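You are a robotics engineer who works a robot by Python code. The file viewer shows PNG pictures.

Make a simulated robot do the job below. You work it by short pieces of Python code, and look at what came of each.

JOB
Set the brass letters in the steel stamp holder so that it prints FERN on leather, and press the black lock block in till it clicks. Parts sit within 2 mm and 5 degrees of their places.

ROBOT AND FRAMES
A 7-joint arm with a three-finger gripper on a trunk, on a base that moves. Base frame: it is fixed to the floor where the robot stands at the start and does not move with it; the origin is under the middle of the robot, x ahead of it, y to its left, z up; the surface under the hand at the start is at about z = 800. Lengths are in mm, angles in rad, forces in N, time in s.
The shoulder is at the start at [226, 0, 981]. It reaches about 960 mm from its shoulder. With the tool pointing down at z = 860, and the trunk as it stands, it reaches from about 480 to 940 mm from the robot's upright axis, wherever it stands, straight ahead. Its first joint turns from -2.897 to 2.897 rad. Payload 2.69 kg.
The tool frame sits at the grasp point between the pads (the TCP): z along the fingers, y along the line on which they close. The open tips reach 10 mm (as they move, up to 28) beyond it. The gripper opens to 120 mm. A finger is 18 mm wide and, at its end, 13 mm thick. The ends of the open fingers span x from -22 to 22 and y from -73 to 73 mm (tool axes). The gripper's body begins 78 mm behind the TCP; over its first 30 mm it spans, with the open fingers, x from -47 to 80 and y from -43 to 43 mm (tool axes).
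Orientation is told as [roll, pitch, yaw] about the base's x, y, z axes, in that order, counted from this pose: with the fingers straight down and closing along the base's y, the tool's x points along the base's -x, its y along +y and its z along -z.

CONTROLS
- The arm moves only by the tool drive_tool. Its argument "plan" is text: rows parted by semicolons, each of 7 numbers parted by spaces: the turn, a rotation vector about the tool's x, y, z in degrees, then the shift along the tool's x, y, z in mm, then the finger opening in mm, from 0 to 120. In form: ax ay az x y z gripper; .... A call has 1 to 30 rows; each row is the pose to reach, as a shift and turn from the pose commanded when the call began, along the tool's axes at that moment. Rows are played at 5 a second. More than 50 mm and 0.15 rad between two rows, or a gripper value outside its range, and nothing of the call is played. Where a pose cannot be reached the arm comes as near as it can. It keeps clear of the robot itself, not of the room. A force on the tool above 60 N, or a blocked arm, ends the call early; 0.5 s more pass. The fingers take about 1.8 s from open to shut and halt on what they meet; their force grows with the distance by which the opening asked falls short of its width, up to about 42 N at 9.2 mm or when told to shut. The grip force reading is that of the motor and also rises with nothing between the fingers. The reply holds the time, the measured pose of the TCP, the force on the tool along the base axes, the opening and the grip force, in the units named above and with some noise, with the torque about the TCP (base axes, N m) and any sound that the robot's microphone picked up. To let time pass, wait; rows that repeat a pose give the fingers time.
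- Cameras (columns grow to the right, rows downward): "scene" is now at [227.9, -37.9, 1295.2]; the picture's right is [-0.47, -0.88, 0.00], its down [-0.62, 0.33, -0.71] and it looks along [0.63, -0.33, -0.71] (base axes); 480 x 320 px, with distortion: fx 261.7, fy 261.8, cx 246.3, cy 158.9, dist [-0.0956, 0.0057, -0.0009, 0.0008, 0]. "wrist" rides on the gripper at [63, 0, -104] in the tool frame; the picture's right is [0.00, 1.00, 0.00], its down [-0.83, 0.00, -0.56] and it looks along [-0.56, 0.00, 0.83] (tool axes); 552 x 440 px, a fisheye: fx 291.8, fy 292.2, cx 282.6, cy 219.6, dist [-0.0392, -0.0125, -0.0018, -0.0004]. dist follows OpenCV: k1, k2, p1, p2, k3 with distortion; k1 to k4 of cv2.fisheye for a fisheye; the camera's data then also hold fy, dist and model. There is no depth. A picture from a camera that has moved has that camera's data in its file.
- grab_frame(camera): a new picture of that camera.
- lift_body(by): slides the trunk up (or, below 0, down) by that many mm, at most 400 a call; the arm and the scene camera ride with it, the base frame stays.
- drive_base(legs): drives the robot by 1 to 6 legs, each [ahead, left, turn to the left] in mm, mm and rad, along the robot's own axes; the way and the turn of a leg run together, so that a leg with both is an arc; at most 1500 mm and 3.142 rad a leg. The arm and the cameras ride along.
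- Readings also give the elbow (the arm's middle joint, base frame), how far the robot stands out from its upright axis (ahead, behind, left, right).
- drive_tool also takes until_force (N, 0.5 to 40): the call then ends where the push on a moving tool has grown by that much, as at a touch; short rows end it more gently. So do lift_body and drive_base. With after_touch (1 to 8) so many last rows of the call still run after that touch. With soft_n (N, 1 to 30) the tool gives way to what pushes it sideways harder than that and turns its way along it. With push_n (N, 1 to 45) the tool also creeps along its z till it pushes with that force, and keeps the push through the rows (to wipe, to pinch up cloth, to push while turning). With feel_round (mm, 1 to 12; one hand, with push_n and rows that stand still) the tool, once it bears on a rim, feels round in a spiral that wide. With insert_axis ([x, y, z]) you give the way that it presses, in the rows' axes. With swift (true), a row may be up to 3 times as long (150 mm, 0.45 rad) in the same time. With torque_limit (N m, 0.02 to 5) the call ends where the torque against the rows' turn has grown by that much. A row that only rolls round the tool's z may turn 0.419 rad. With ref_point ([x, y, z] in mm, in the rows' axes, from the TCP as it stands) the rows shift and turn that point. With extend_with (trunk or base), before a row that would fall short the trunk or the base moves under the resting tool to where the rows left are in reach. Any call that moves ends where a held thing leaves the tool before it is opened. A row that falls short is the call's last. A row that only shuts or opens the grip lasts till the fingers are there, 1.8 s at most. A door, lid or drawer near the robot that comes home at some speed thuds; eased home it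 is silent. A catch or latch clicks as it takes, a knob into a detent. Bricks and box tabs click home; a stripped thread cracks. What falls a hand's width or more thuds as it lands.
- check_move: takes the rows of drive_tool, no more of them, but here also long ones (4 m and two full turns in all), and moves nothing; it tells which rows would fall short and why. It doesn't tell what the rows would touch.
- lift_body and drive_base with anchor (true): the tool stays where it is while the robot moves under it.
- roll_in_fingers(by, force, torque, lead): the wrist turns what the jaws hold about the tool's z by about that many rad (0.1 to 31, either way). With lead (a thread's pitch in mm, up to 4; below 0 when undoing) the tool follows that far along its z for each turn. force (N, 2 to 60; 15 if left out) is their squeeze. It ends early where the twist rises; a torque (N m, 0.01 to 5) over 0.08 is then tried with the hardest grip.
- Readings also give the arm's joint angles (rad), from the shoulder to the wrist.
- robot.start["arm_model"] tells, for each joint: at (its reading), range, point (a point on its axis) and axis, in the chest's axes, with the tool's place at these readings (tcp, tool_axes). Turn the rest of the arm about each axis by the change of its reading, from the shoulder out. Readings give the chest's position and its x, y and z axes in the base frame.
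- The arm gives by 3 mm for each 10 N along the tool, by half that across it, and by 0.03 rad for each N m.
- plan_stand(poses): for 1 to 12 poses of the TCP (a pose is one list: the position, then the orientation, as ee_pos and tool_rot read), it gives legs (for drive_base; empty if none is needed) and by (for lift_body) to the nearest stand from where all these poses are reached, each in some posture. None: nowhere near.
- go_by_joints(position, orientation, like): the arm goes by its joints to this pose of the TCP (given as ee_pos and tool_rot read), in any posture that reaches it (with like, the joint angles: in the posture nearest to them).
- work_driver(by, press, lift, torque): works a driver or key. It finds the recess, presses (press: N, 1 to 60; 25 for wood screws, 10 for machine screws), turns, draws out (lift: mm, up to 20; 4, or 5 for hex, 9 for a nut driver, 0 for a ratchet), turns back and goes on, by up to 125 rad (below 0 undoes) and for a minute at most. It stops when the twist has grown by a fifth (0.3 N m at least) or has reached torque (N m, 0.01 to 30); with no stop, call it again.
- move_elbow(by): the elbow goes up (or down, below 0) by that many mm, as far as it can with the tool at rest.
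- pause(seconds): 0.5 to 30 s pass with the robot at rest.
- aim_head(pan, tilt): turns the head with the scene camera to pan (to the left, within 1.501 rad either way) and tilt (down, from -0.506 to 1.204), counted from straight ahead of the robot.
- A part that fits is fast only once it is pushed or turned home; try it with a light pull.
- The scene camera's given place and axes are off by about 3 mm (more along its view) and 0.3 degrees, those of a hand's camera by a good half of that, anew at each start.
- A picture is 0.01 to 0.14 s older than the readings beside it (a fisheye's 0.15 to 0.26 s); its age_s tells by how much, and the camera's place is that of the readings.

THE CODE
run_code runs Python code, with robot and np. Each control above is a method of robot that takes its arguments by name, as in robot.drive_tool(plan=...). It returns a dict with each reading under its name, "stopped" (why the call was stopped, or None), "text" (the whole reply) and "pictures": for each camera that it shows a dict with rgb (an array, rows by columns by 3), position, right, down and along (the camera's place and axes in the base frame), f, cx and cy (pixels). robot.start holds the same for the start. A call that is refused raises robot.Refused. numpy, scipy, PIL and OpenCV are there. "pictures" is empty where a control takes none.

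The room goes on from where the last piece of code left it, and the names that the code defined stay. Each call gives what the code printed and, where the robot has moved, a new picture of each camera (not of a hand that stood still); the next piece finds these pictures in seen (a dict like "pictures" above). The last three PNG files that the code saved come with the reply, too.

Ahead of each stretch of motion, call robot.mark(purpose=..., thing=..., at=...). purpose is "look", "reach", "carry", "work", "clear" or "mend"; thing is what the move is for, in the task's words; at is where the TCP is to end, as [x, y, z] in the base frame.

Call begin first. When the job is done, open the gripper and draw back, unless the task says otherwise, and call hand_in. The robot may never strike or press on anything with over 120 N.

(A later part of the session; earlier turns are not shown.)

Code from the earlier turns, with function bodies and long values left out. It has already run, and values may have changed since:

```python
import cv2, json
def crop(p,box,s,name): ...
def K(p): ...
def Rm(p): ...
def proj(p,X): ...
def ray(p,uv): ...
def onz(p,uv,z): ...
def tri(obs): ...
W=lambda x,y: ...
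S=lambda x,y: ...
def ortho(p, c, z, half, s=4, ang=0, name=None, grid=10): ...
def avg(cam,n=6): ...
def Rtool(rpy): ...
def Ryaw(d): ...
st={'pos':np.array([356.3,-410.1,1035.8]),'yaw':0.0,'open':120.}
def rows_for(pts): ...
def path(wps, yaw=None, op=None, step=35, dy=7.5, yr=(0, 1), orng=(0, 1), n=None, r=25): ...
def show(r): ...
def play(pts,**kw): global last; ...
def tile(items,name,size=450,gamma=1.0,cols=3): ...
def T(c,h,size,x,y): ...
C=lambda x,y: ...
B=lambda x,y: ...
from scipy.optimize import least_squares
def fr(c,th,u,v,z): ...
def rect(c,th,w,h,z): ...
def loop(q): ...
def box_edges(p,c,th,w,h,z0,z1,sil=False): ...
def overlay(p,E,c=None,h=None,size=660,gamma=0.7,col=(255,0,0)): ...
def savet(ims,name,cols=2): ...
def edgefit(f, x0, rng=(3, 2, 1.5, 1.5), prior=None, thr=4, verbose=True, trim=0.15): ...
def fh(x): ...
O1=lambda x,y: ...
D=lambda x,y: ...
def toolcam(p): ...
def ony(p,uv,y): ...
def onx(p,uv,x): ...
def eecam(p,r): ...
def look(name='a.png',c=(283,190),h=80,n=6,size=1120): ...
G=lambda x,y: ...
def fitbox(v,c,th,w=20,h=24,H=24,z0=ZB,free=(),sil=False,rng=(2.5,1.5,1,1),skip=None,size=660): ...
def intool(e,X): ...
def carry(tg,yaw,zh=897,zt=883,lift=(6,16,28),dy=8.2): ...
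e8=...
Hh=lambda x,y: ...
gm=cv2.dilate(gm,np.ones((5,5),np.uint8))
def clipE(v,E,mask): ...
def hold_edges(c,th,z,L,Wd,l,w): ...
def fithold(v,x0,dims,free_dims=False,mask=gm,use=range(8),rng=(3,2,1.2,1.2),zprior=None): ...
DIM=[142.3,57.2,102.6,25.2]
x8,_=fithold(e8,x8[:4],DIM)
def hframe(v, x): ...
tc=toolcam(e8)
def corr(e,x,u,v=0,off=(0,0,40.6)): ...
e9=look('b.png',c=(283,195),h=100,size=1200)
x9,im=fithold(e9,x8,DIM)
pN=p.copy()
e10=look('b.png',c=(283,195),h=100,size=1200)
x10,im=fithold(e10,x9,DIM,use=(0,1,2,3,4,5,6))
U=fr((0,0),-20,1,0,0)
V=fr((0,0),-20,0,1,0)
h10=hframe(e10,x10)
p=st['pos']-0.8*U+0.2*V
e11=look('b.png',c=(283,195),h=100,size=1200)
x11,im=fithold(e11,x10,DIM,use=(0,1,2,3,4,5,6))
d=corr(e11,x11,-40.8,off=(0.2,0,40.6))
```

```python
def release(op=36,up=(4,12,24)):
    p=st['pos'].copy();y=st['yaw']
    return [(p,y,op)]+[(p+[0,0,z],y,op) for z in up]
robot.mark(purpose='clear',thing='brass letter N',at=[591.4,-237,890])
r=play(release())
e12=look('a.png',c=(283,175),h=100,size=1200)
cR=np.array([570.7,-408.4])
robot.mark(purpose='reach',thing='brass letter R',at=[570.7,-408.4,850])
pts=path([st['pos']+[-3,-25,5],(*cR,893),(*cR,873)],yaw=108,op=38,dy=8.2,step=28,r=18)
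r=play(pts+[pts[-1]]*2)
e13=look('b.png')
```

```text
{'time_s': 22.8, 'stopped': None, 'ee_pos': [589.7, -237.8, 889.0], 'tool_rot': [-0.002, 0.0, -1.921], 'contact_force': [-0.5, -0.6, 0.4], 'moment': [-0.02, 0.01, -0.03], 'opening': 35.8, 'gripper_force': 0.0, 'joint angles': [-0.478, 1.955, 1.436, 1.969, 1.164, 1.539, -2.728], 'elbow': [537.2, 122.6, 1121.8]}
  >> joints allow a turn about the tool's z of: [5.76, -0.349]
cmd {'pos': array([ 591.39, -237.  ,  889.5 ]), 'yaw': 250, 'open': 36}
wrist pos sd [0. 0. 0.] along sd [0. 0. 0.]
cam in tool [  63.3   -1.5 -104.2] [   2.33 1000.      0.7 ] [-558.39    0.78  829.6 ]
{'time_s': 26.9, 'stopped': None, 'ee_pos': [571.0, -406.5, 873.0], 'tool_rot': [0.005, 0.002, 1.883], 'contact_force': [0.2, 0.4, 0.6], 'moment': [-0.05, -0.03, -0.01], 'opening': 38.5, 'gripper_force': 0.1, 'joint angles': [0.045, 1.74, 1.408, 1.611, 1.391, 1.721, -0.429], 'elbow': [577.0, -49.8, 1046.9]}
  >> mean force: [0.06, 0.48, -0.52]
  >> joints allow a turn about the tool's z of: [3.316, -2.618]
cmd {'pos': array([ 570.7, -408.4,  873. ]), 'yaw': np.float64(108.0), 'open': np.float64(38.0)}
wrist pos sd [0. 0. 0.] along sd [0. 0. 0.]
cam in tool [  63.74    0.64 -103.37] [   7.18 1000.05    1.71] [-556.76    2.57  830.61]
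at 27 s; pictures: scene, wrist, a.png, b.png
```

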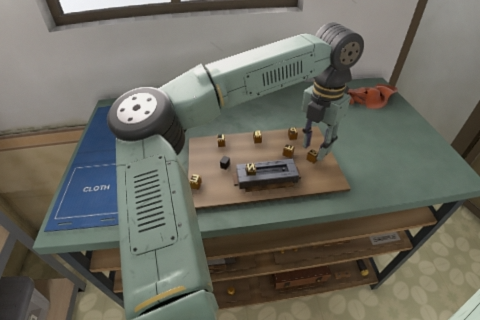

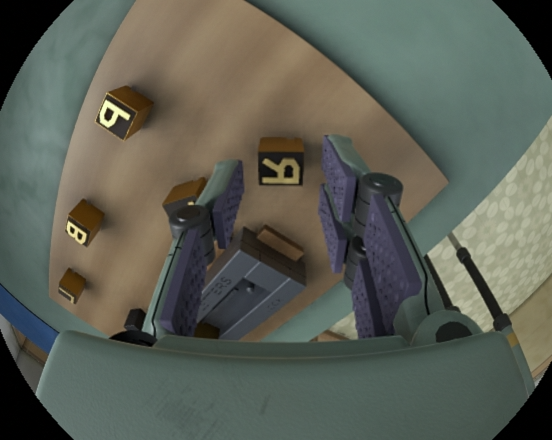

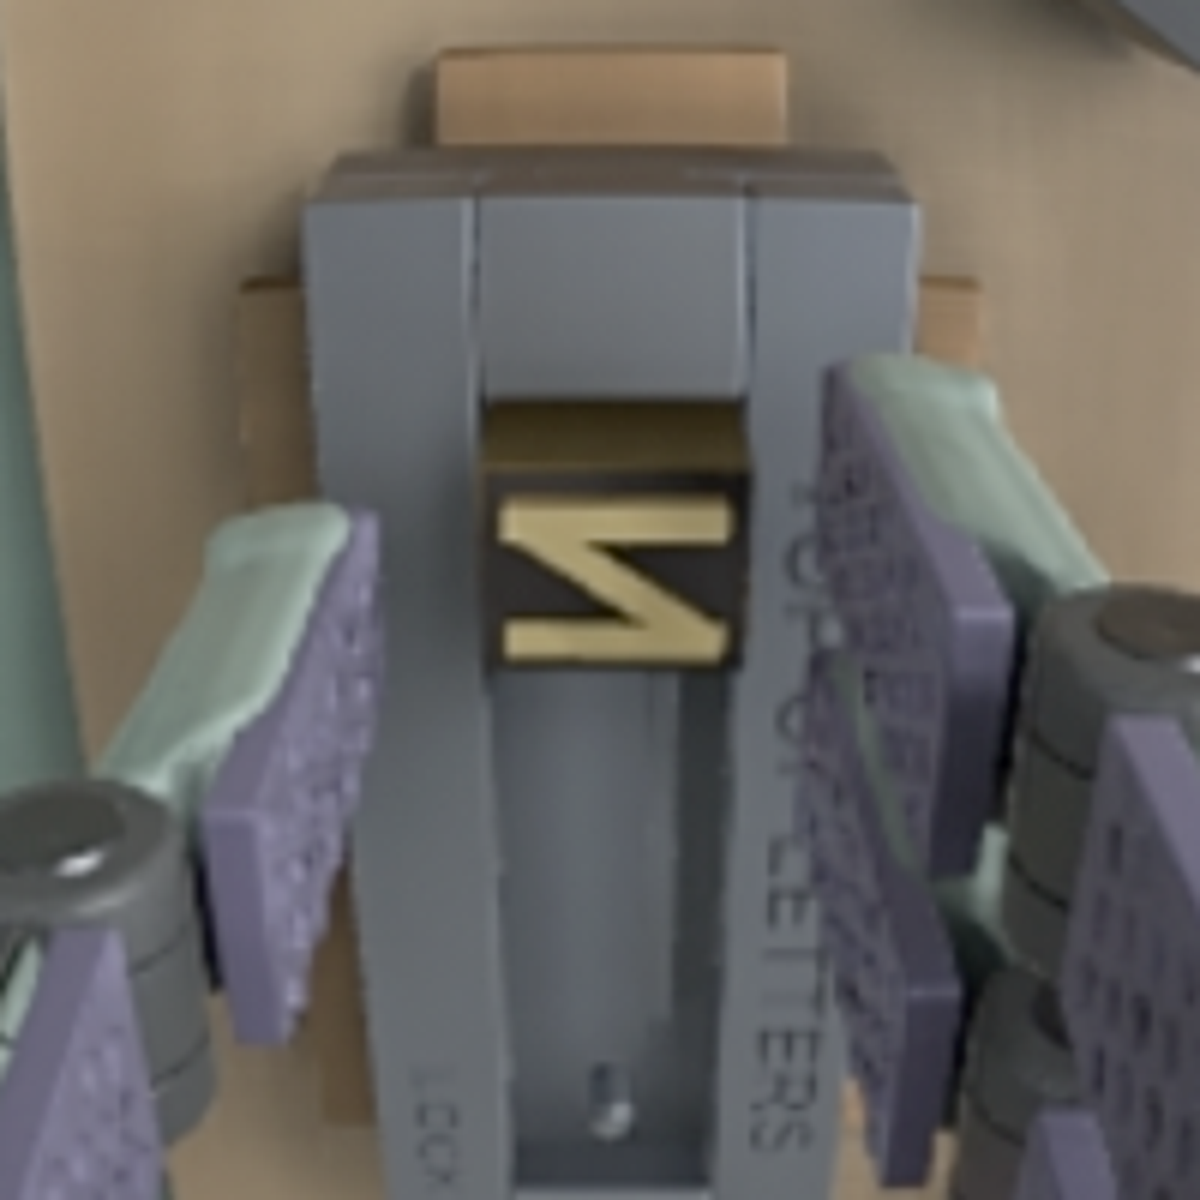

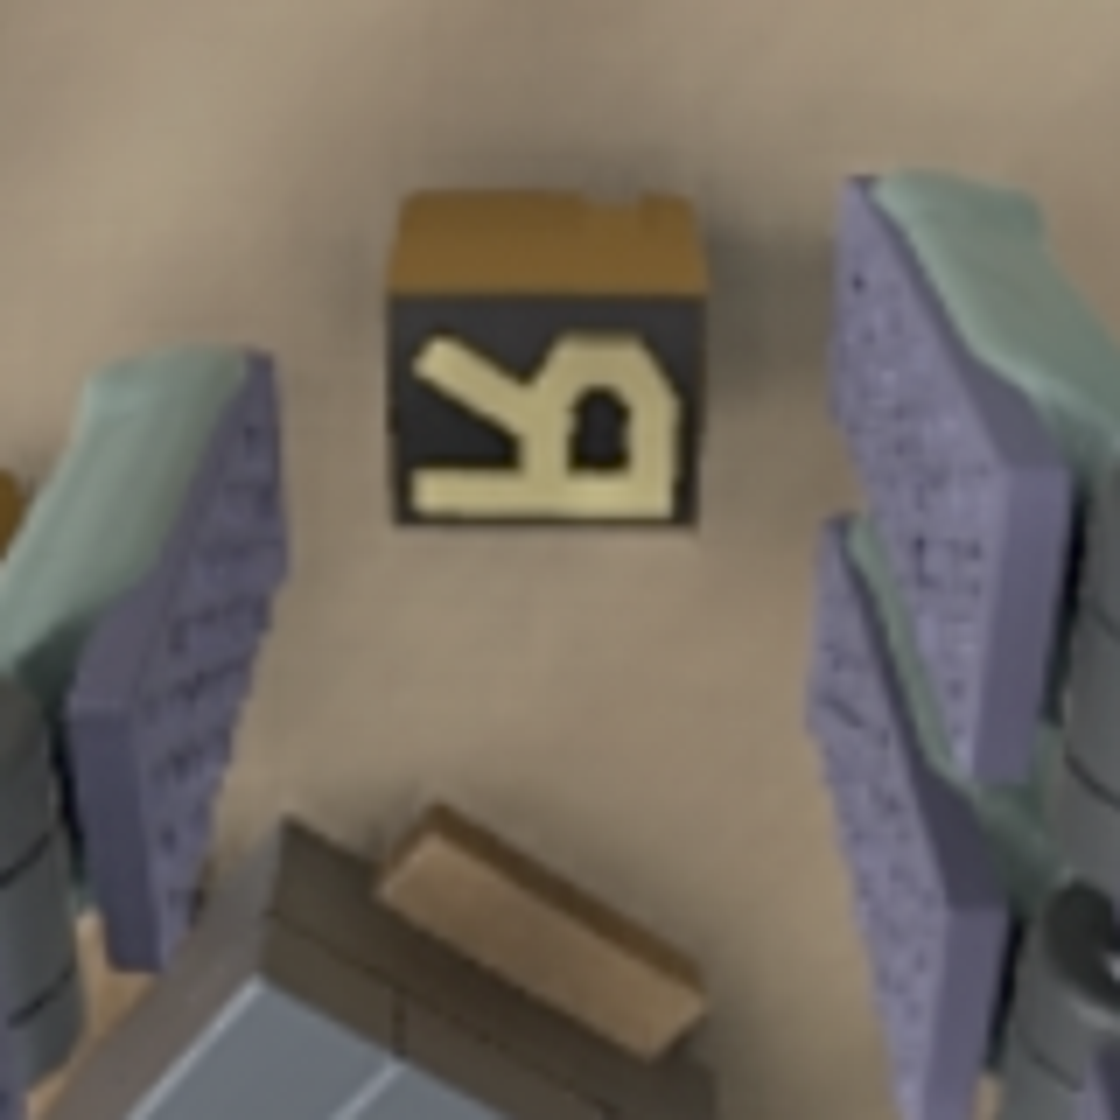

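```python
def fit_top(v,uvs,x0,w=19.9,h=24,zprior=None):
    # corners in picture order TL,TR,BR,BL; th = direction of the letter's top (picture right)
    def res(x):
        q=rect(x[:2],x[2],w,h,x[3]);r=(proj(v,np.array([q[0],q[3],q[2],q[1]]))-np.array(uvs)).ravel()
        return np.r_[r,[] if zprior is None else [(x[3]-zprior)*0.4]]
    s=least_squares(res,x0);print('top fit',s.x,'rms',np.sqrt(np.mean(s.fun**2)).round(2));return s.x
A=lambda x,y:T((283,175),100,1200,x,y)
x12,_=fithold(e12,x11,DIM,use=(0,1,2,3,4,5,6));h12=hframe(e12,x12)
fit_top(h12,[A(480,471),A(753,471),A(742,673),A(486,673)],[-40,0,90,17])
xR=fit_top(e13,[G(385,294),G(708,295),G(698,528),G(394,526)],[*cR,198,833],zprior=833.3)
print(intool(e13,[xR[0],xR[1],xR[3]]))
p=st['pos']+np.r_[xR[:2]-e13['ee'][:2],0];zt=st['pos'][2]+(xR[3]+15.5-e13['ee'][2]);y=st['yaw']+xR[2]-90-np.degrees(e13['rot'][2]);print(p,zt,y)
r=play([((*p[:2],z),y,36) for z in(869,863,857,852.5,zt,zt)],until_force=5)
e14=look('b.png')
```

```text
fit [ 577.33 -276.48  -19.85  833.21] rms 0.29 n 221
top fit [-39.37   0.28  89.66  15.22] rms 0.17
top fit [ 571.38 -406.48  197.5   832.97] rms 0.18
[[ 0.02 -0.57 40.02]]
[ 571.08 -408.38  873.  ] 848.4734384732149 107.6107796563461
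{'time_s': 28.4, 'stopped': None, 'ee_pos': [569.6, -408.5, 847.1], 'tool_rot': [0.004, 0.003, 1.878], 'contact_force': [-0.2, 0.5, 0.2], 'moment': [0.0, 0.0, -0.01], 'opening': 35.6, 'gripper_force': 0.0, 'joint angles': [0.04, 1.709, 1.443, 1.634, 1.422, 1.686, -0.429], 'elbow': [582.6, -49.2, 1036.1]}
  >> joints allow a turn about the tool's z of: [3.316, -2.618]
cmd {'pos': array([ 571.08, -408.38,  848.47]), 'yaw': np.float64(107.6107796563461), 'open': 36}
wrist pos sd [0. 0. 0.] along sd [0. 0. 0.]
cam in tool [  62.46    0.31 -104.61] [   4.54 1000.     -1.29] [-556.93    3.54  830.65]
at 28 s; pictures: scene, wrist, b.png
```

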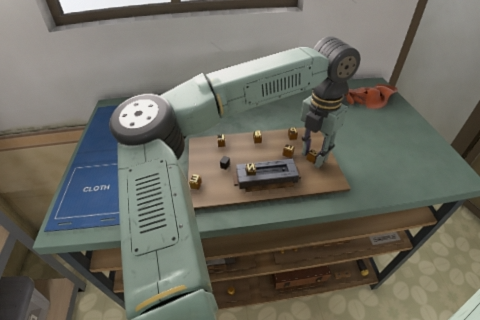

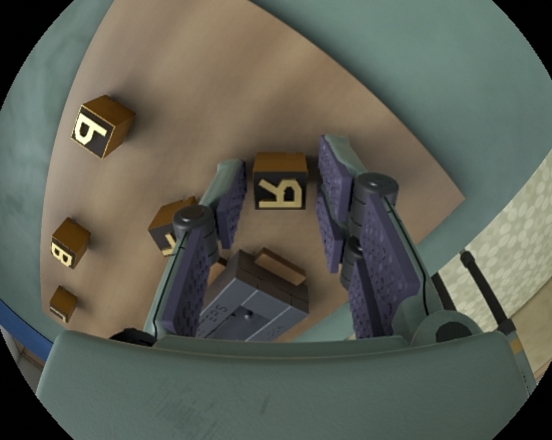

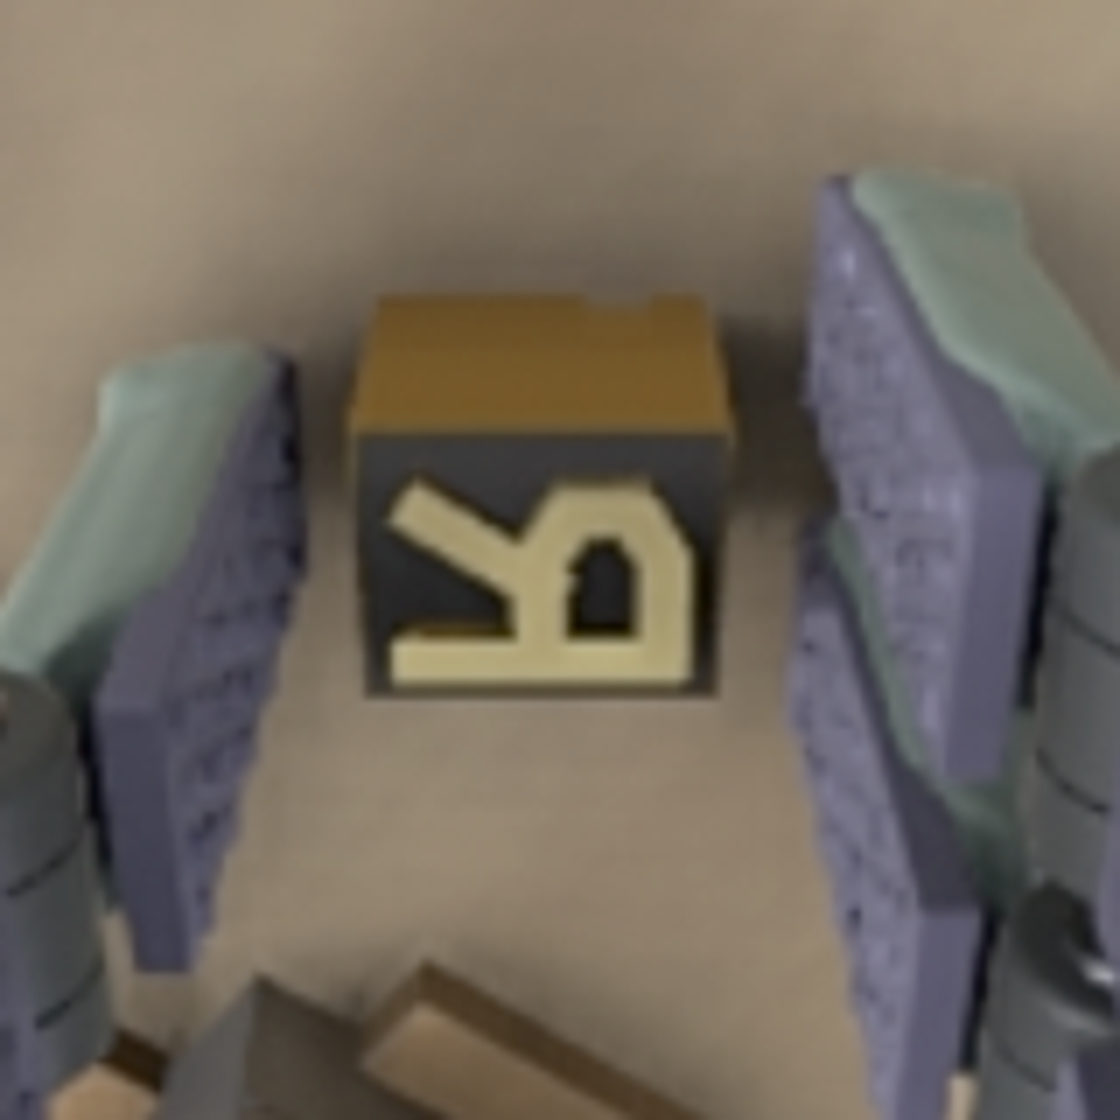

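```python
r=play([(st['pos'],st['yaw'],19)]*2)
e15=look('a.png')
assert 22<r['opening']<26
C0=np.array([591.39,-237.0,0])+40.45*U-0.46*V
tg=C0-19.6*U+1.4*V
pts=carry(tg,250,zh=902,zt=884)
c=robot.check_move(plan=rows_for(pts))['text'];print(c)
if 'every row is in reach' in c:
    robot.mark(purpose='carry',thing='brass letter R',at=[float(tg[0]),float(tg[1]),866])
    r=play(pts);e16=look('b.png',c=(283,175),h=100,size=1200)
```

```text
{'time_s': 29.4, 'stopped': None, 'ee_pos': [569.7, -408.4, 847.1], 'tool_rot': [0.004, 0.003, 1.878], 'contact_force': [-0.1, -0.3, 0.5], 'moment': [0.0, 0.03, 0.01], 'opening': 23.5, 'gripper_force': 20.5, 'joint angles': [0.04, 1.709, 1.443, 1.634, 1.422, 1.686, -0.429], 'elbow': [582.6, -49.2, 1036.1]}
  >> mean force: [0.46, 0.08, 0.15]
  >> joints allow a turn about the tool's z of: [3.316, -2.618]
cmd {'pos': array([ 571.08, -408.38,  848.47]), 'yaw': np.float64(107.6107796563461), 'open': 19}
wrist pos sd [0. 0. 0.] along sd [0. 0. 0.]
cam in tool [  62.46    0.31 -104.71] [   4.63 1000.03   -1.19] [-556.83    3.57  830.65]
every row is in reach
{'time_s': 34.1, 'stopped': None, 'ee_pos': [585.1, -257.5, 883.4], 'tool_rot': [0.002, 0.001, -1.919], 'contact_force': [-0.2, 0.0, -0.5], 'moment': [-0.01, 0.0, 0.03], 'opening': 23.5, 'gripper_force': 21.1, 'joint angles': [-0.417, 1.953, 1.459, 1.951, 1.178, 1.529, -2.772], 'elbow': [543.3, 101.2, 1118.9]}
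  >> mean force: [-0.27, -0.25, -1.44]
  >> joints allow a turn about the tool's z of: [5.76, -0.349]
cmd {'pos': array([ 585.14, -256.91,  884.  ]), 'yaw': np.float64(250.0), 'open': np.float64(19.0)}
wrist pos sd [0. 0. 0.] along sd [0. 0. 0.]
cam in tool [  62.71   -1.98 -105.44] [  5.11 999.97  -1.39] [-555.83    3.94  831.25]
at 34 s; pictures: scene, wrist, a.png, b.png
```

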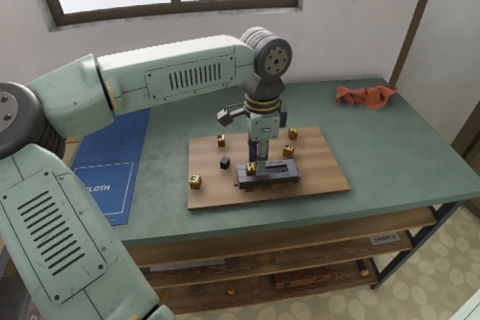

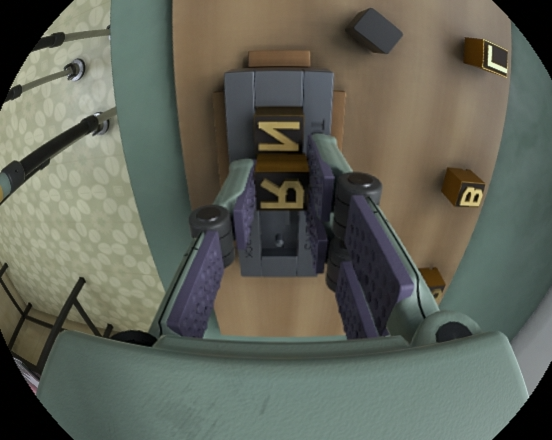

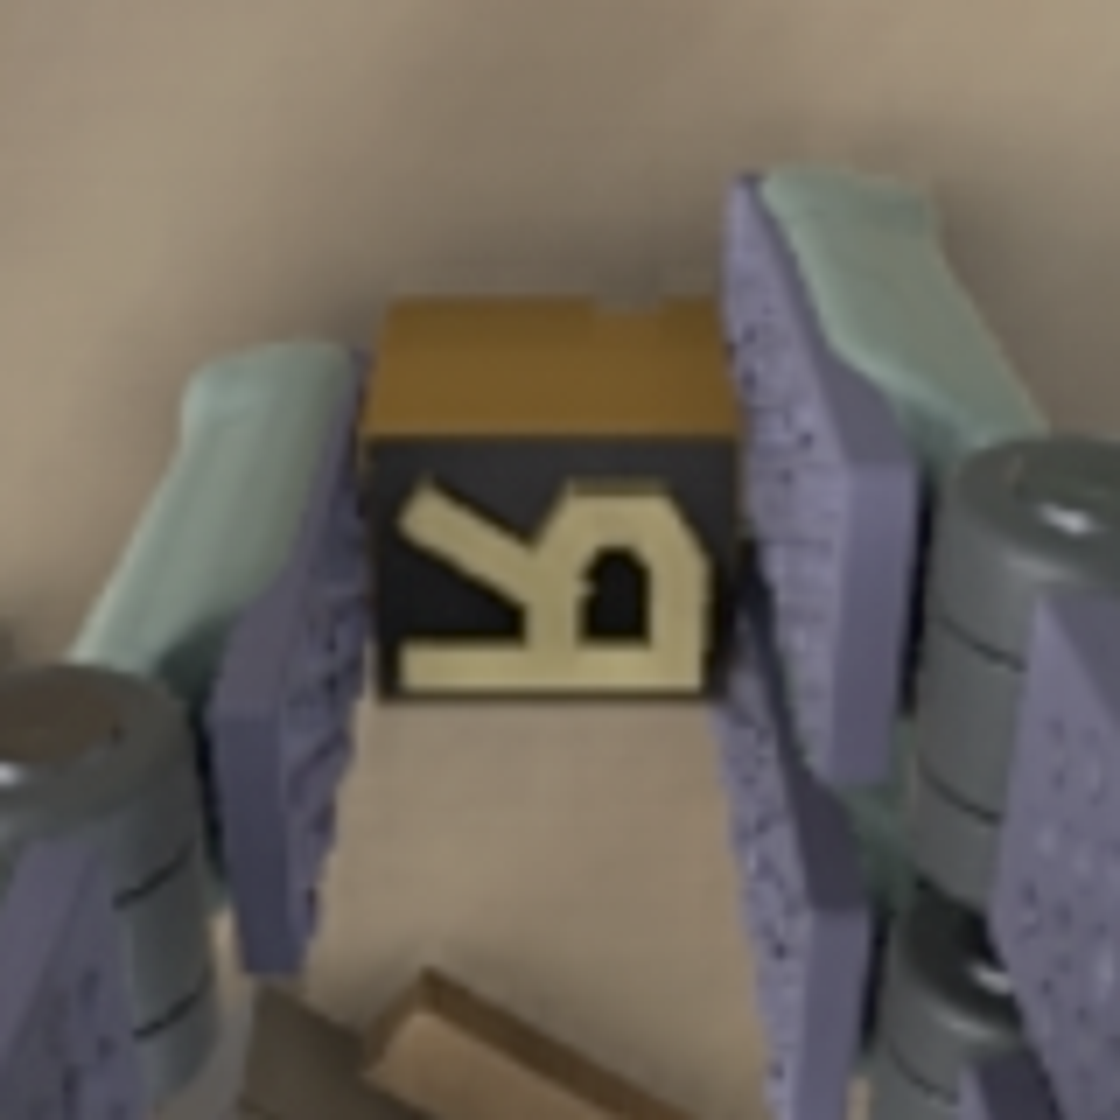

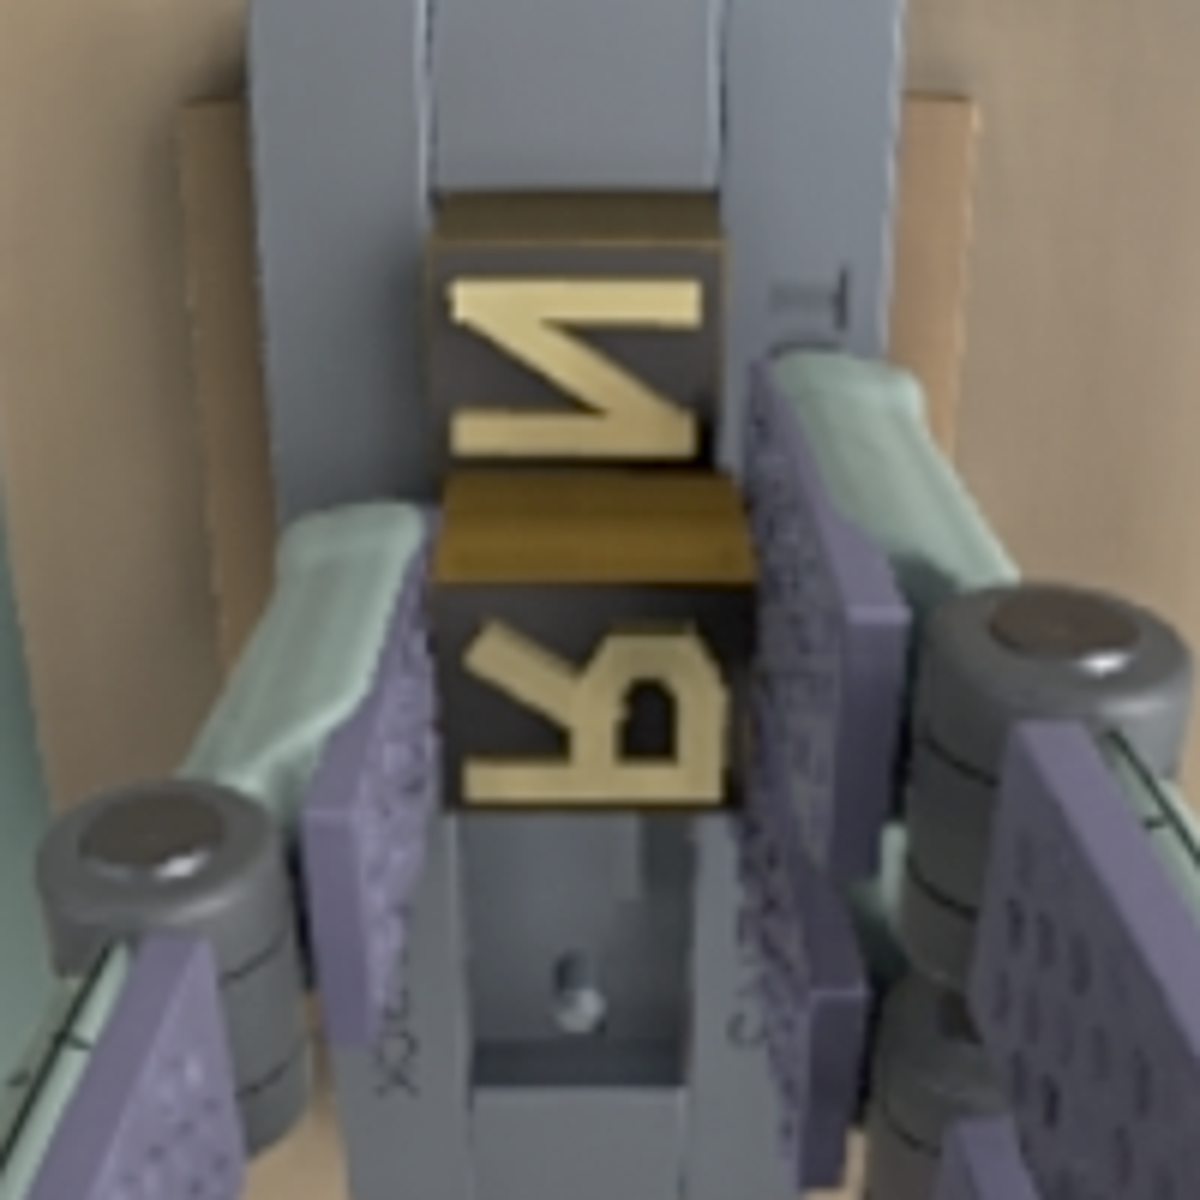

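```python
def held(uvs):
    # corners TL,TR,BR,BL of the held part's top -> tool-frame centre
    def res(x):
        t=np.radians(x[3]);c,s=np.cos(t),np.sin(t)
        q=[[x[0]+a*c-b*s,x[1]+a*s+b*c,x[2]] for a,b in[(9.95,-12),(9.95,12),(-9.95,12),(-9.95,-12)]]
        return (proj(tc,np.array(q))-np.array(uvs)).ravel()
    s=least_squares(res,[0,0,15.5,0]);print('held',s.x,np.abs(s.fun).max().round(2));return s.x
held([Hh(434,453),Hh(753,453),Hh(742,679),Hh(444,679)])
held([A(433,583),A(756,583),A(743,811),A(443,811)])
print(onz(tc,[A(433,583),A(756,583),A(743,811),A(443,811)],14.7).mean(0), onz(tc,[G(389,299),G(715,299)],39.8))
def lmask(v,x,us):
    m=gm.copy()
    for u in us:
        c=fr(x[:2],x[2],u,0,0);q=rect(c,x[2],19,26,x[3]+20)+rect(c,x[2],17,26,x[3]+4)
        cv2.fillConvexPoly(m,cv2.convexHull(np.round(proj(v,np.array(q))).astype(np.int32)),1)
    return m
def fh2(e,x0,us):
    x,_=fithold(e,x0,DIM,use=(0,1,2,3),rng=(5,3,2))
    return fithold(e,x,DIM,mask=lmask(e,x,us),use=(0,1,2,3,4,5,6),rng=(1.5,1.2,1.2))
x16,im=fh2(e16,x12,[-40.5]);savet([im],'a.png')
h16=hframe(e16,x16)
fit_top(h16,[A(424,241),A(727,241),A(718,472),A(430,472)],[-40,0,90,17])
print('N near top edge',tri([(h16,A(575.5,241)),(h12,A(616.5,471))]), [onz(h16,A(575.5,241),z) for z in(17,18,19)])
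offR=(0.05,0,39.8)
d=corr(e16,x16,-20.0,off=offR)
```

```text
held [-0.26 -0.04 16.36  0.11] 0.08
held [-0.34  0.01 14.67  0.21] 0.13
[-0.36  0.01 14.7 ] [[  9.58 -12.3   39.8 ]
 [  9.56  12.07  39.8 ]]
fit [ 576.88 -274.89  -20.14  833.09] rms 0.25 n 136
fit [ 576.94 -274.88  -20.08  832.9 ] rms 0.29 n 214
top fit [-40.81   0.15  89.72  17.73] rms 0.1
N near top edge (array([-51.28,   0.32,  20.47]), [array([ 0.1, -0. ]), array([-0.1,  0. ])]) [array([-50.48,   0.24,  17.  ]), array([-50.71,   0.25,  18.  ]), array([-50.94,   0.26,  19.  ])]
error u,v (needed move) -0.7794027793858659 -1.7767987484288912 height above top 10.69668716059607 yaw err -0.1334233044603934
at 34 s; pictures: a.png
```

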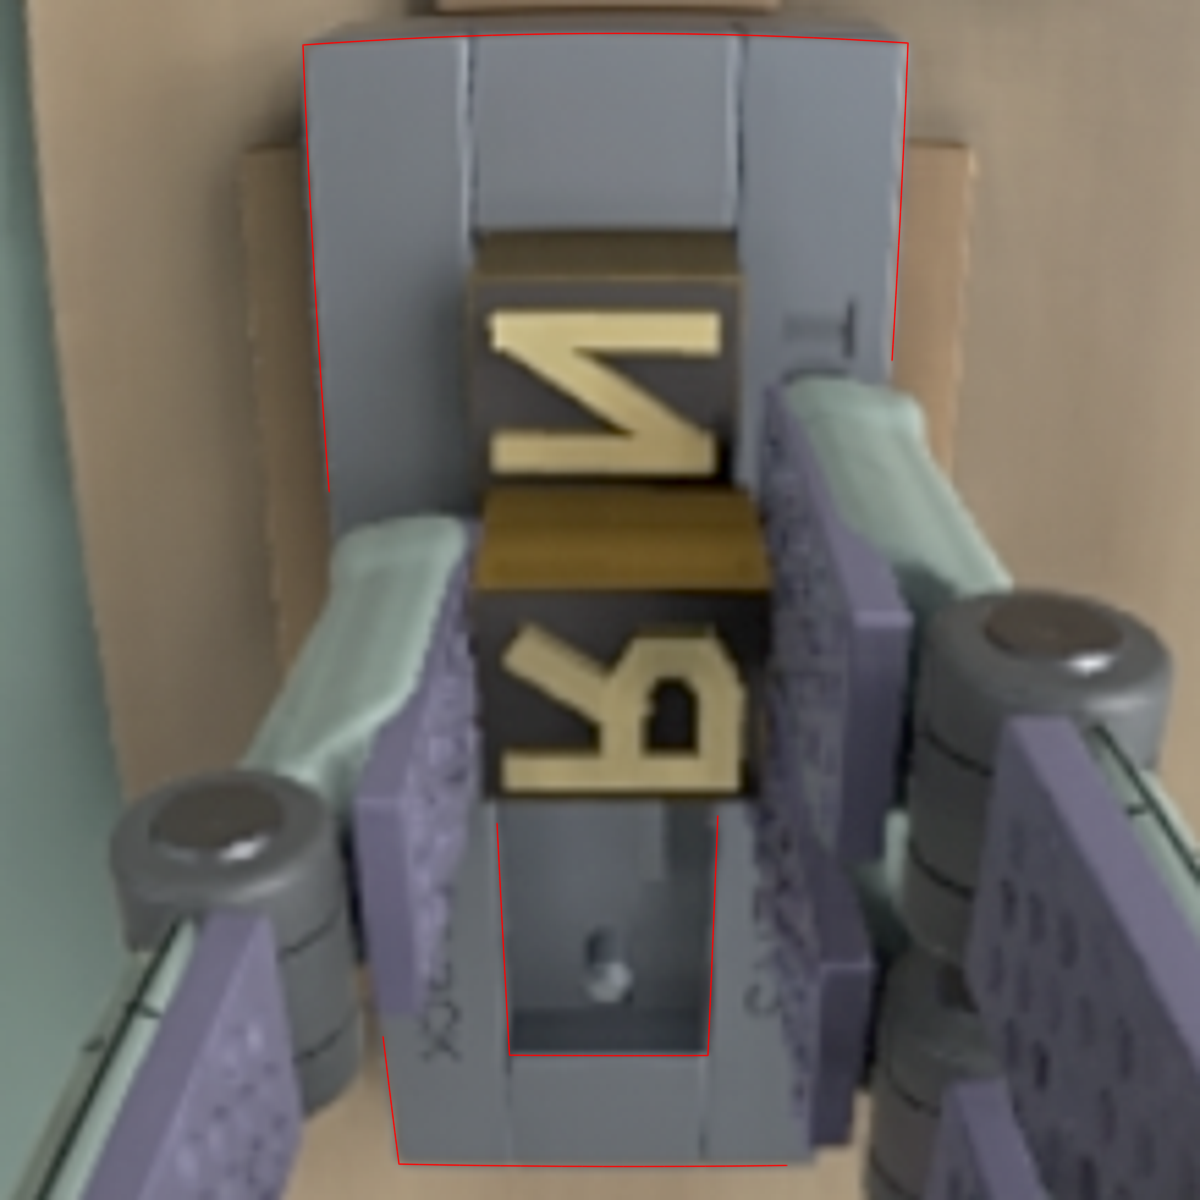

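```python
offR=(-0.35,0,39.8)
p=st['pos'].copy();Z=np.array([0,0,1.])
r=play([(p+u*U+v*V+z*Z,250,19) for u,v,z in[(-.5,-.3,-3),(-.9,-.5,-6),(-1,-.6,-7.7),(-1,-1.6,-7.7),(-1,-1.6,-7.7),(-1,-1.6,-7.7)]],until_force=4)
e17=look('b.png',c=(283,175),h=100,size=1200)
x17,im=fh2(e17,x16,[-40.5]);d=corr(e17,x17,-20.0,off=offR)
```

```text
{'time_s': 35.5, 'stopped': None, 'ee_pos': [584.7, -256.2, 875.3], 'tool_rot': [0.002, 0.001, -1.921], 'contact_force': [0.8, -0.6, -1.7], 'moment': [0.03, 0.0, 0.0], 'opening': 23.5, 'gripper_force': 20.9, 'joint angles': [-0.417, 1.946, 1.471, 1.963, 1.19, 1.517, -2.773], 'elbow': [547.1, 103.3, 1114.9]}
  >> mean force: [-0.16, 0.11, -0.71]
  >> joints allow a turn about the tool's z of: [5.76, -0.175]
cmd {'pos': array([ 583.98, -255.43,  876.3 ]), 'yaw': 250, 'open': 19}
wrist pos sd [0. 0. 0.] along sd [0. 0. 0.]
cam in tool [  61.41   -1.   -104.04] [  2.65 999.99  -0.5 ] [-555.84    1.76  831.25]
fit [ 577.47 -274.59  -20.1   832.79] rms 0.23 n 142
fit [ 577.58 -274.61  -20.01  832.67] rms 0.32 n 226
error u,v (needed move) -0.5790852872074717 -0.4704095987534792 height above top 2.8299090688973365 yaw err 0.05924094221620635
at 36 s; pictures: scene, wrist, b.png
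```

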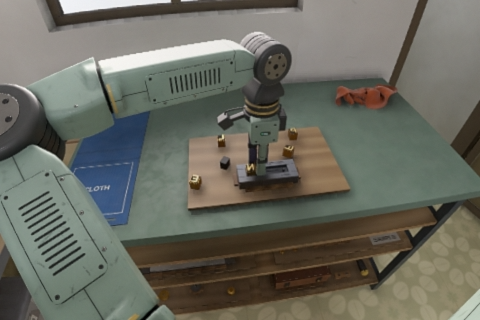

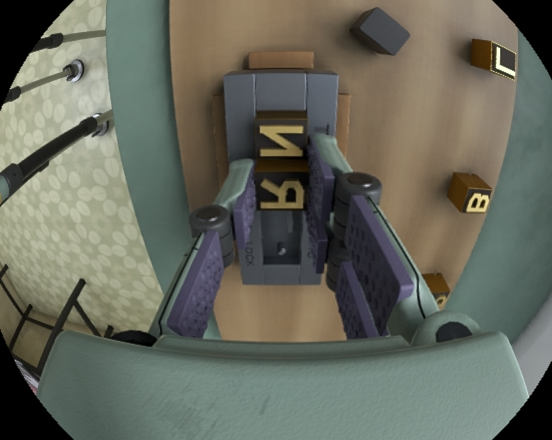

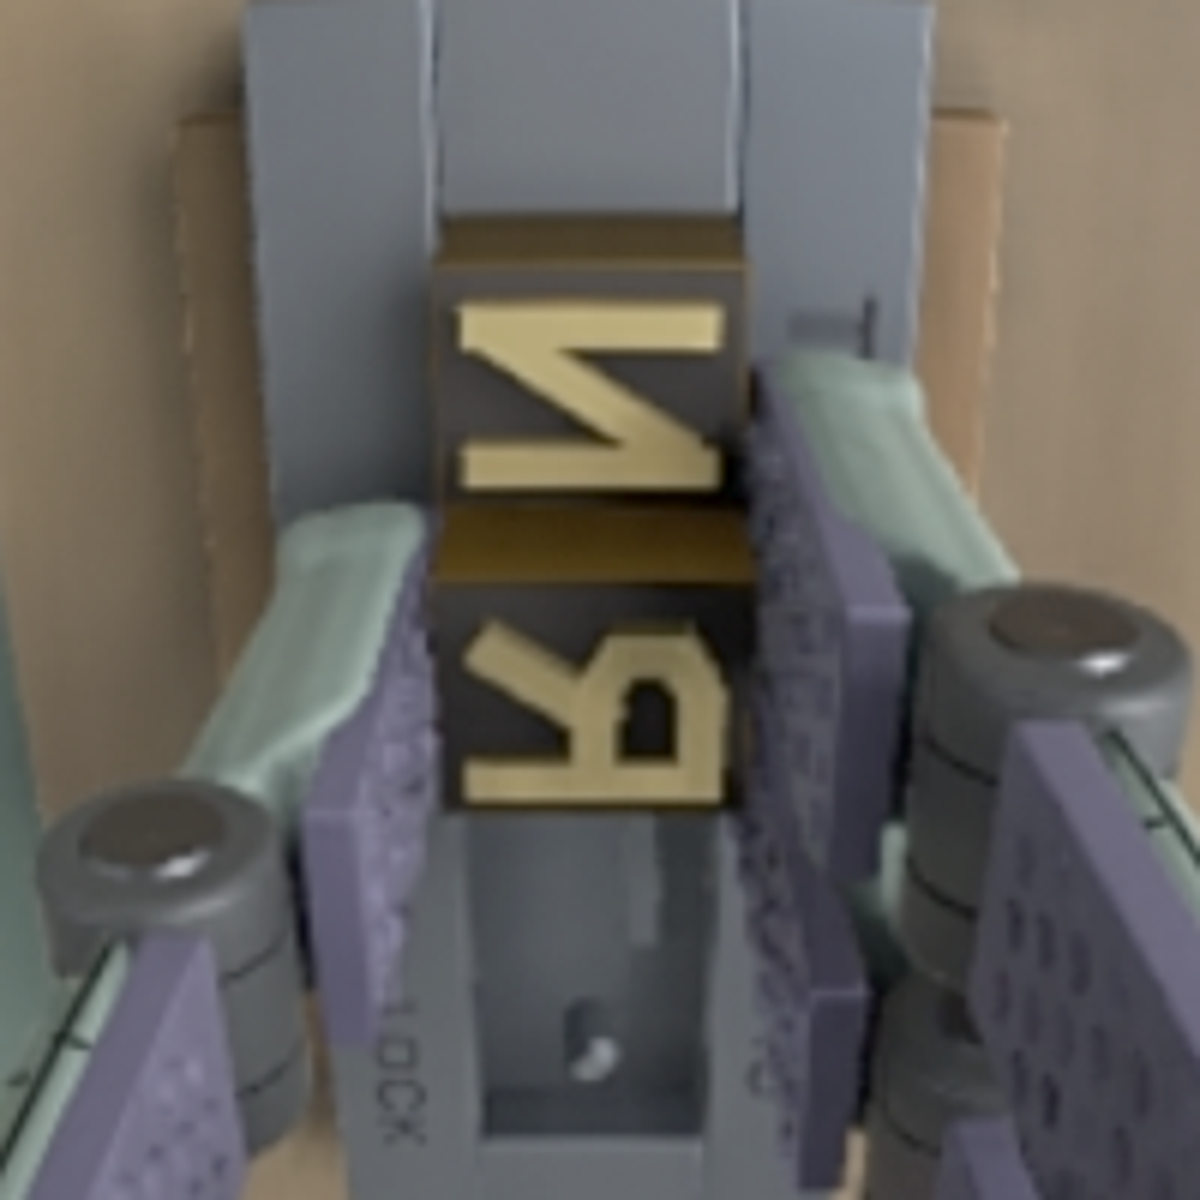

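```python
def insert(du,dv,depth,op=19,f=4):
    p=st['pos']+du*U+dv*V;y=st['yaw']
    zs=[-0.3]+list(-np.arange(2,depth+3.1,1.8))
    r=play([(p+z*Z,y,op) for z in zs],until_force=f)
    if r['stopped']: st['pos']=np.array([p[0],p[1],r['ee_pos'][2]])
    return r
r=insert(-0.55,-0.35,9.8)
e18=look('b.png',c=(283,175),h=100,size=1200)
x18,im=fh2(e18,x17,[-40.5]);d=corr(e18,x18,-20.0,off=offR)
```

```text
{'time_s': 37.7, 'stopped': "stopped in row 8: the force on the tool changed by as much as was asked; the commanded pose now lies on the row's line, as far along as the tool got", 'ee_pos': [583.7, -255.0, 866.5], 'tool_rot': [0.002, 0.001, -1.921], 'contact_force': [-1.3, 0.2, -0.3], 'moment': [-0.01, 0.01, 0.0], 'opening': 23.5, 'gripper_force': 21.1, 'joint angles': [-0.417, 1.937, 1.489, 1.974, 1.204, 1.501, -2.777], 'elbow': [547.6, 107.1, 1115.1]}
  >> joints allow a turn about the tool's z of: [5.76, -0.175]
  >> stopped in row 8: the force on the tool changed by as much as was asked; the commanded pose now lies on the row's line, as far along as the tool got
wrist pos sd [0. 0. 0.] along sd [0. 0. 0.]
cam in tool [  61.48    0.36 -104.64] [   1.92 1000.04    0.1 ] [-554.63    1.    832.15]
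fit [ 576.37 -274.1   -20.03  833.24] rms 0.27 n 146
fit [ 576.43 -274.09  -19.98  833.1 ] rms 0.33 n 231
error u,v (needed move) 0.1208778757116141 -0.39005714767533456 height above top -6.404134333550019 yaw err 0.08302165624672853
at 38 s; pictures: scene, wrist, b.png
```

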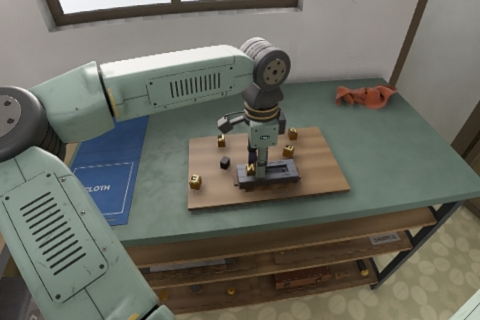

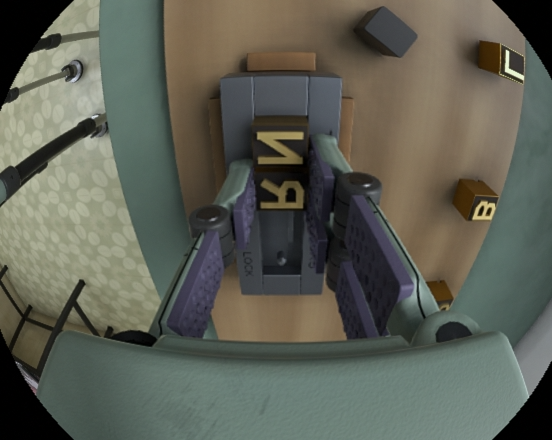

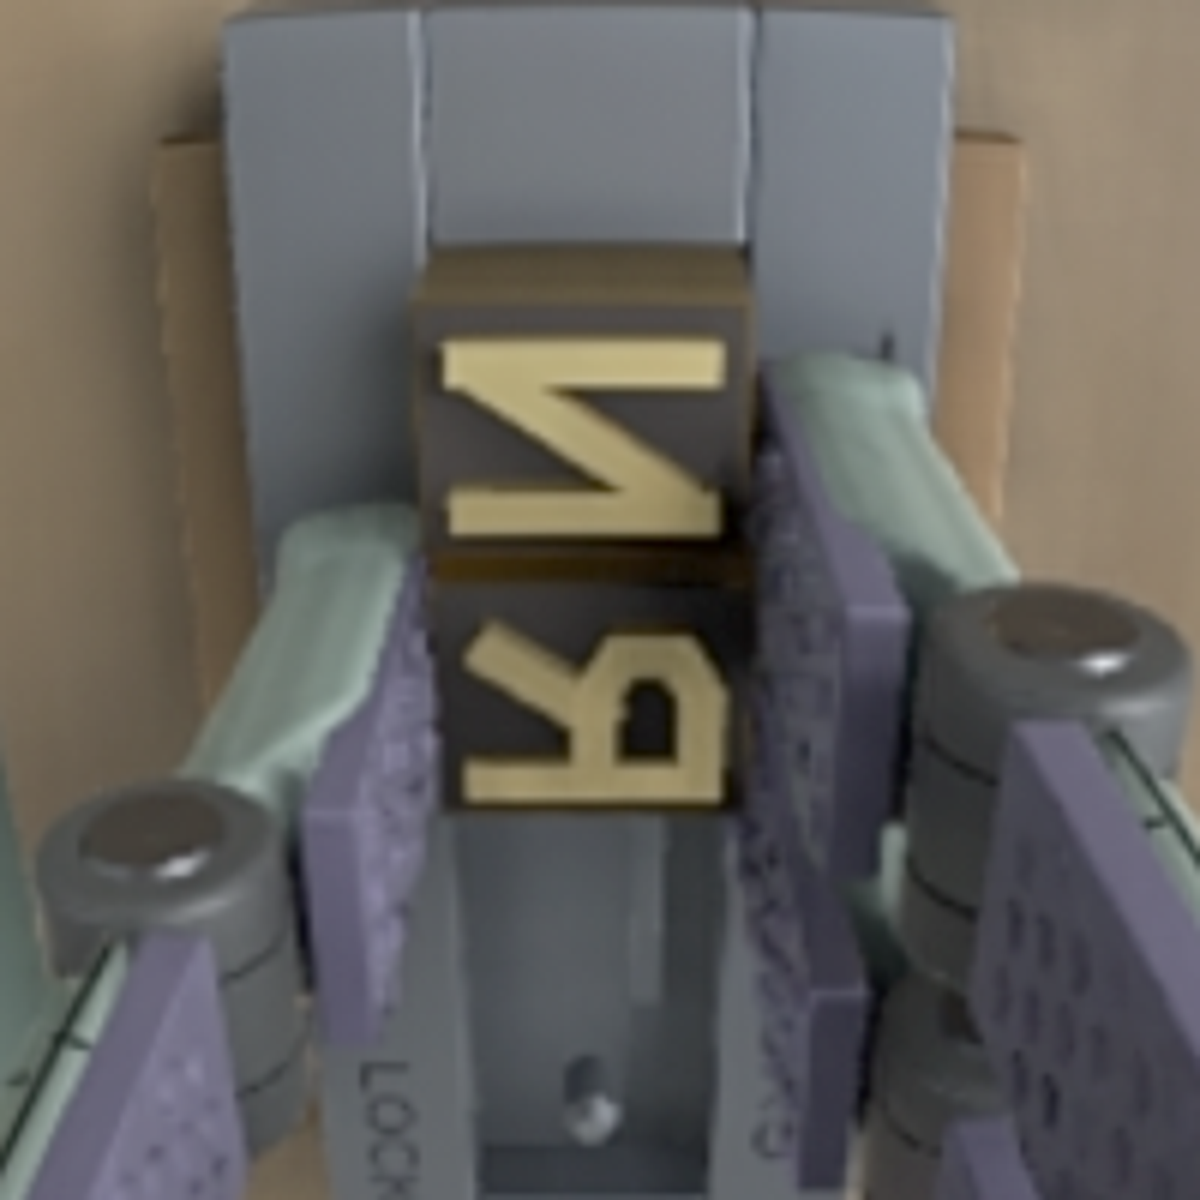

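```python
h18=hframe(e18,x18);h17=hframe(e17,x17)
for z in(17,18,19,20):
    print(z,'N',onz(h18,[A(413,303),A(757,303),A(585,555)],z)[:,:2].ravel(),'R',onz(h18,[A(594,583),A(594,811)],z)[:,:2].ravel(),'| before: N',onz(h17,[A(432,266),A(750,266),A(590,506)],z)[:,:2].ravel())
for z in(19,20,21):
    print(z,'glyph N',onz(h18,[A(585,341),A(585,536)],z)[:,0],onz(h17,[A(590,304),A(590,488)],z)[:,0],onz(h16,[A(575,280),A(575,456)],z)[:,0],onz(h12,[A(615,498),A(615,661)],z)[:,0],'R',onz(h18,[A(594,802)],z))
tile([(e18,(283,160),55)],'a.png',size=1100,gamma=0.6)
```

```text
17 N [-51.32 -12.31 -51.22  11.95 -31.52  -0.27] R [-29.21   0.4   -9.06   0.33] | before: N [-51.08 -11.69 -51.01  12.26 -31.11   0.15]
18 N [-51.58 -12.2  -51.48  11.85 -31.95  -0.26] R [-29.66   0.4   -9.68   0.34] | before: N [-51.33 -11.59 -51.26  12.17 -31.5    0.16]
19 N [-51.85 -12.09 -51.75  11.76 -32.38  -0.25] R [-30.11   0.4  -10.3    0.34] | before: N [-51.57 -11.5  -51.5   12.09 -31.9    0.16]
20 N [-52.11 -11.98 -52.02  11.67 -32.81  -0.24] R [-30.56   0.41 -10.91   0.34] | before: N [-51.81 -11.4  -51.74  12.   -32.3    0.17]
19 glyph N [-48.85 -33.9 ] [-48.4  -33.42] [-47.7  -32.63] [-48.23 -32.44] R [-11.13   0.34  19.  ]
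20 glyph N [-49.14 -34.31] [-48.67 -33.81] [-47.95 -32.99] [-48.63 -32.95] R [-11.74   0.35  20.  ]
21 glyph N [-49.43 -34.73] [-48.94 -34.19] [-48.21 -33.36] [-49.02 -33.45] R [-12.35   0.35  21.  ]
at 38 s; pictures: a.png
```

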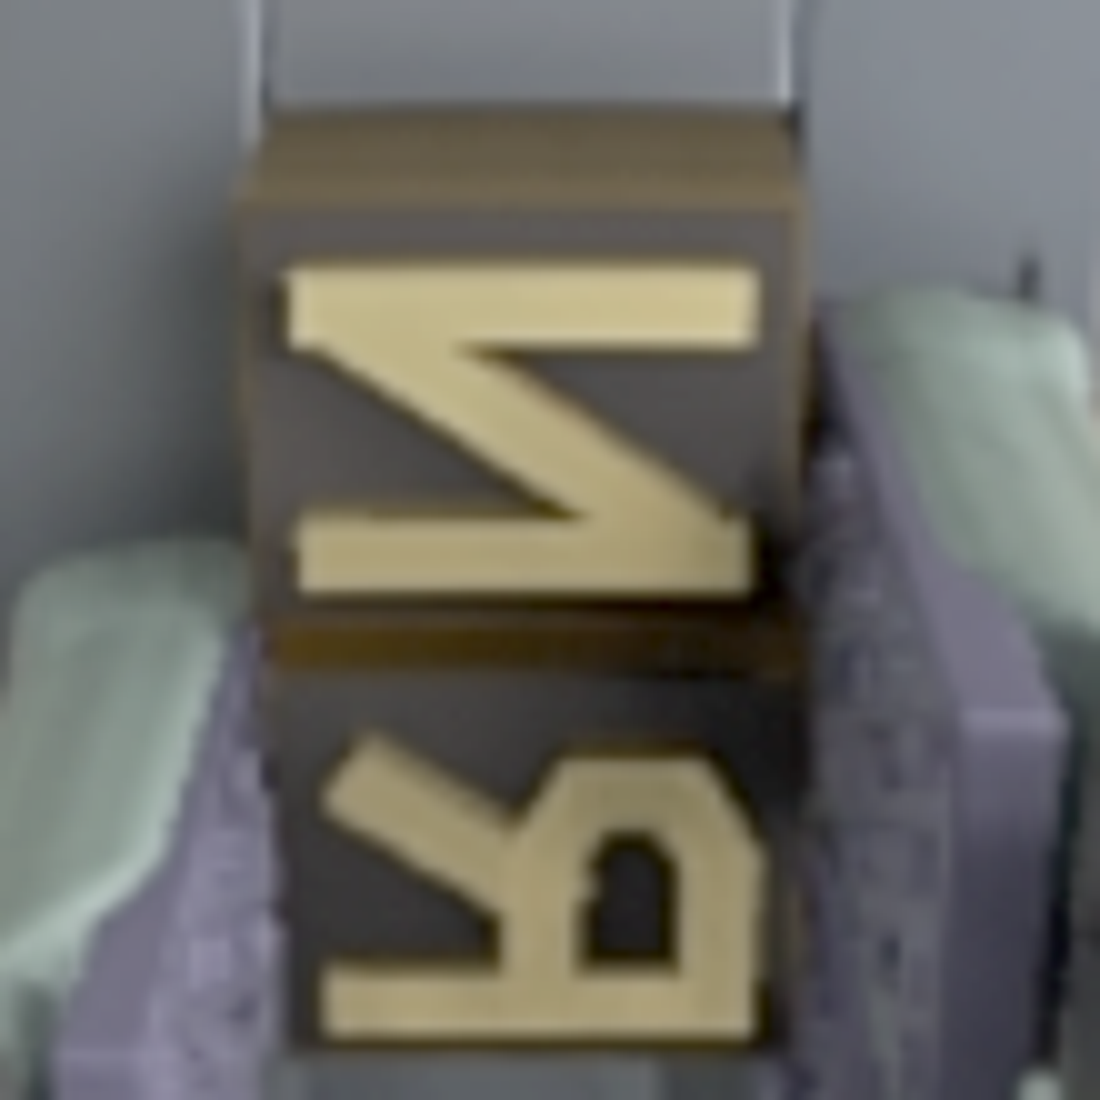

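```python
p=st['pos']-0.3*U-0.5*V
r=play([(p,250,19)]+[(p-2*Z,250,19)]*3)
e19=look('b.png',c=(283,175),h=100,size=1200)
x19,im=fh2(e19,x18,[-40.5]);d=corr(e19,x19,-20.2,off=offR)
```

```text
{'time_s': 38.5, 'stopped': None, 'ee_pos': [582.9, -254.9, 868.1], 'tool_rot': [0.004, -0.001, -1.922], 'contact_force': [2.0, -3.0, 4.3], 'moment': [-0.02, 0.02, 0.03], 'opening': 23.5, 'gripper_force': 20.5, 'joint angles': [-0.422, 1.937, 1.487, 1.979, 1.206, 1.497, -2.779], 'elbow': [545.5, 107.5, 1110.6]}
  >> mean force: [1.65, -2.64, 4.27]
  >> joints allow a turn about the tool's z of: [5.76, -0.175]
cmd {'pos': array([ 583.47, -254.34,  864.5 ]), 'yaw': 250, 'open': 19}
wrist pos sd [0. 0. 0.] along sd [0. 0. 0.]
cam in tool [  62.72   -0.78 -102.17] [  5.67 999.99   1.09] [-556.92    2.2   830.57]
fit [ 576.09 -274.33  -20.17  834.71] rms 0.26 n 143
fit [ 576.21 -274.36  -20.06  834.63] rms 0.3 n 231
error u,v (needed move) -0.015597725746611446 0.2293030092000401 height above top -6.330503748194019 yaw err 0.06717702351818389
at 39 s; pictures: scene, wrist, b.png
```

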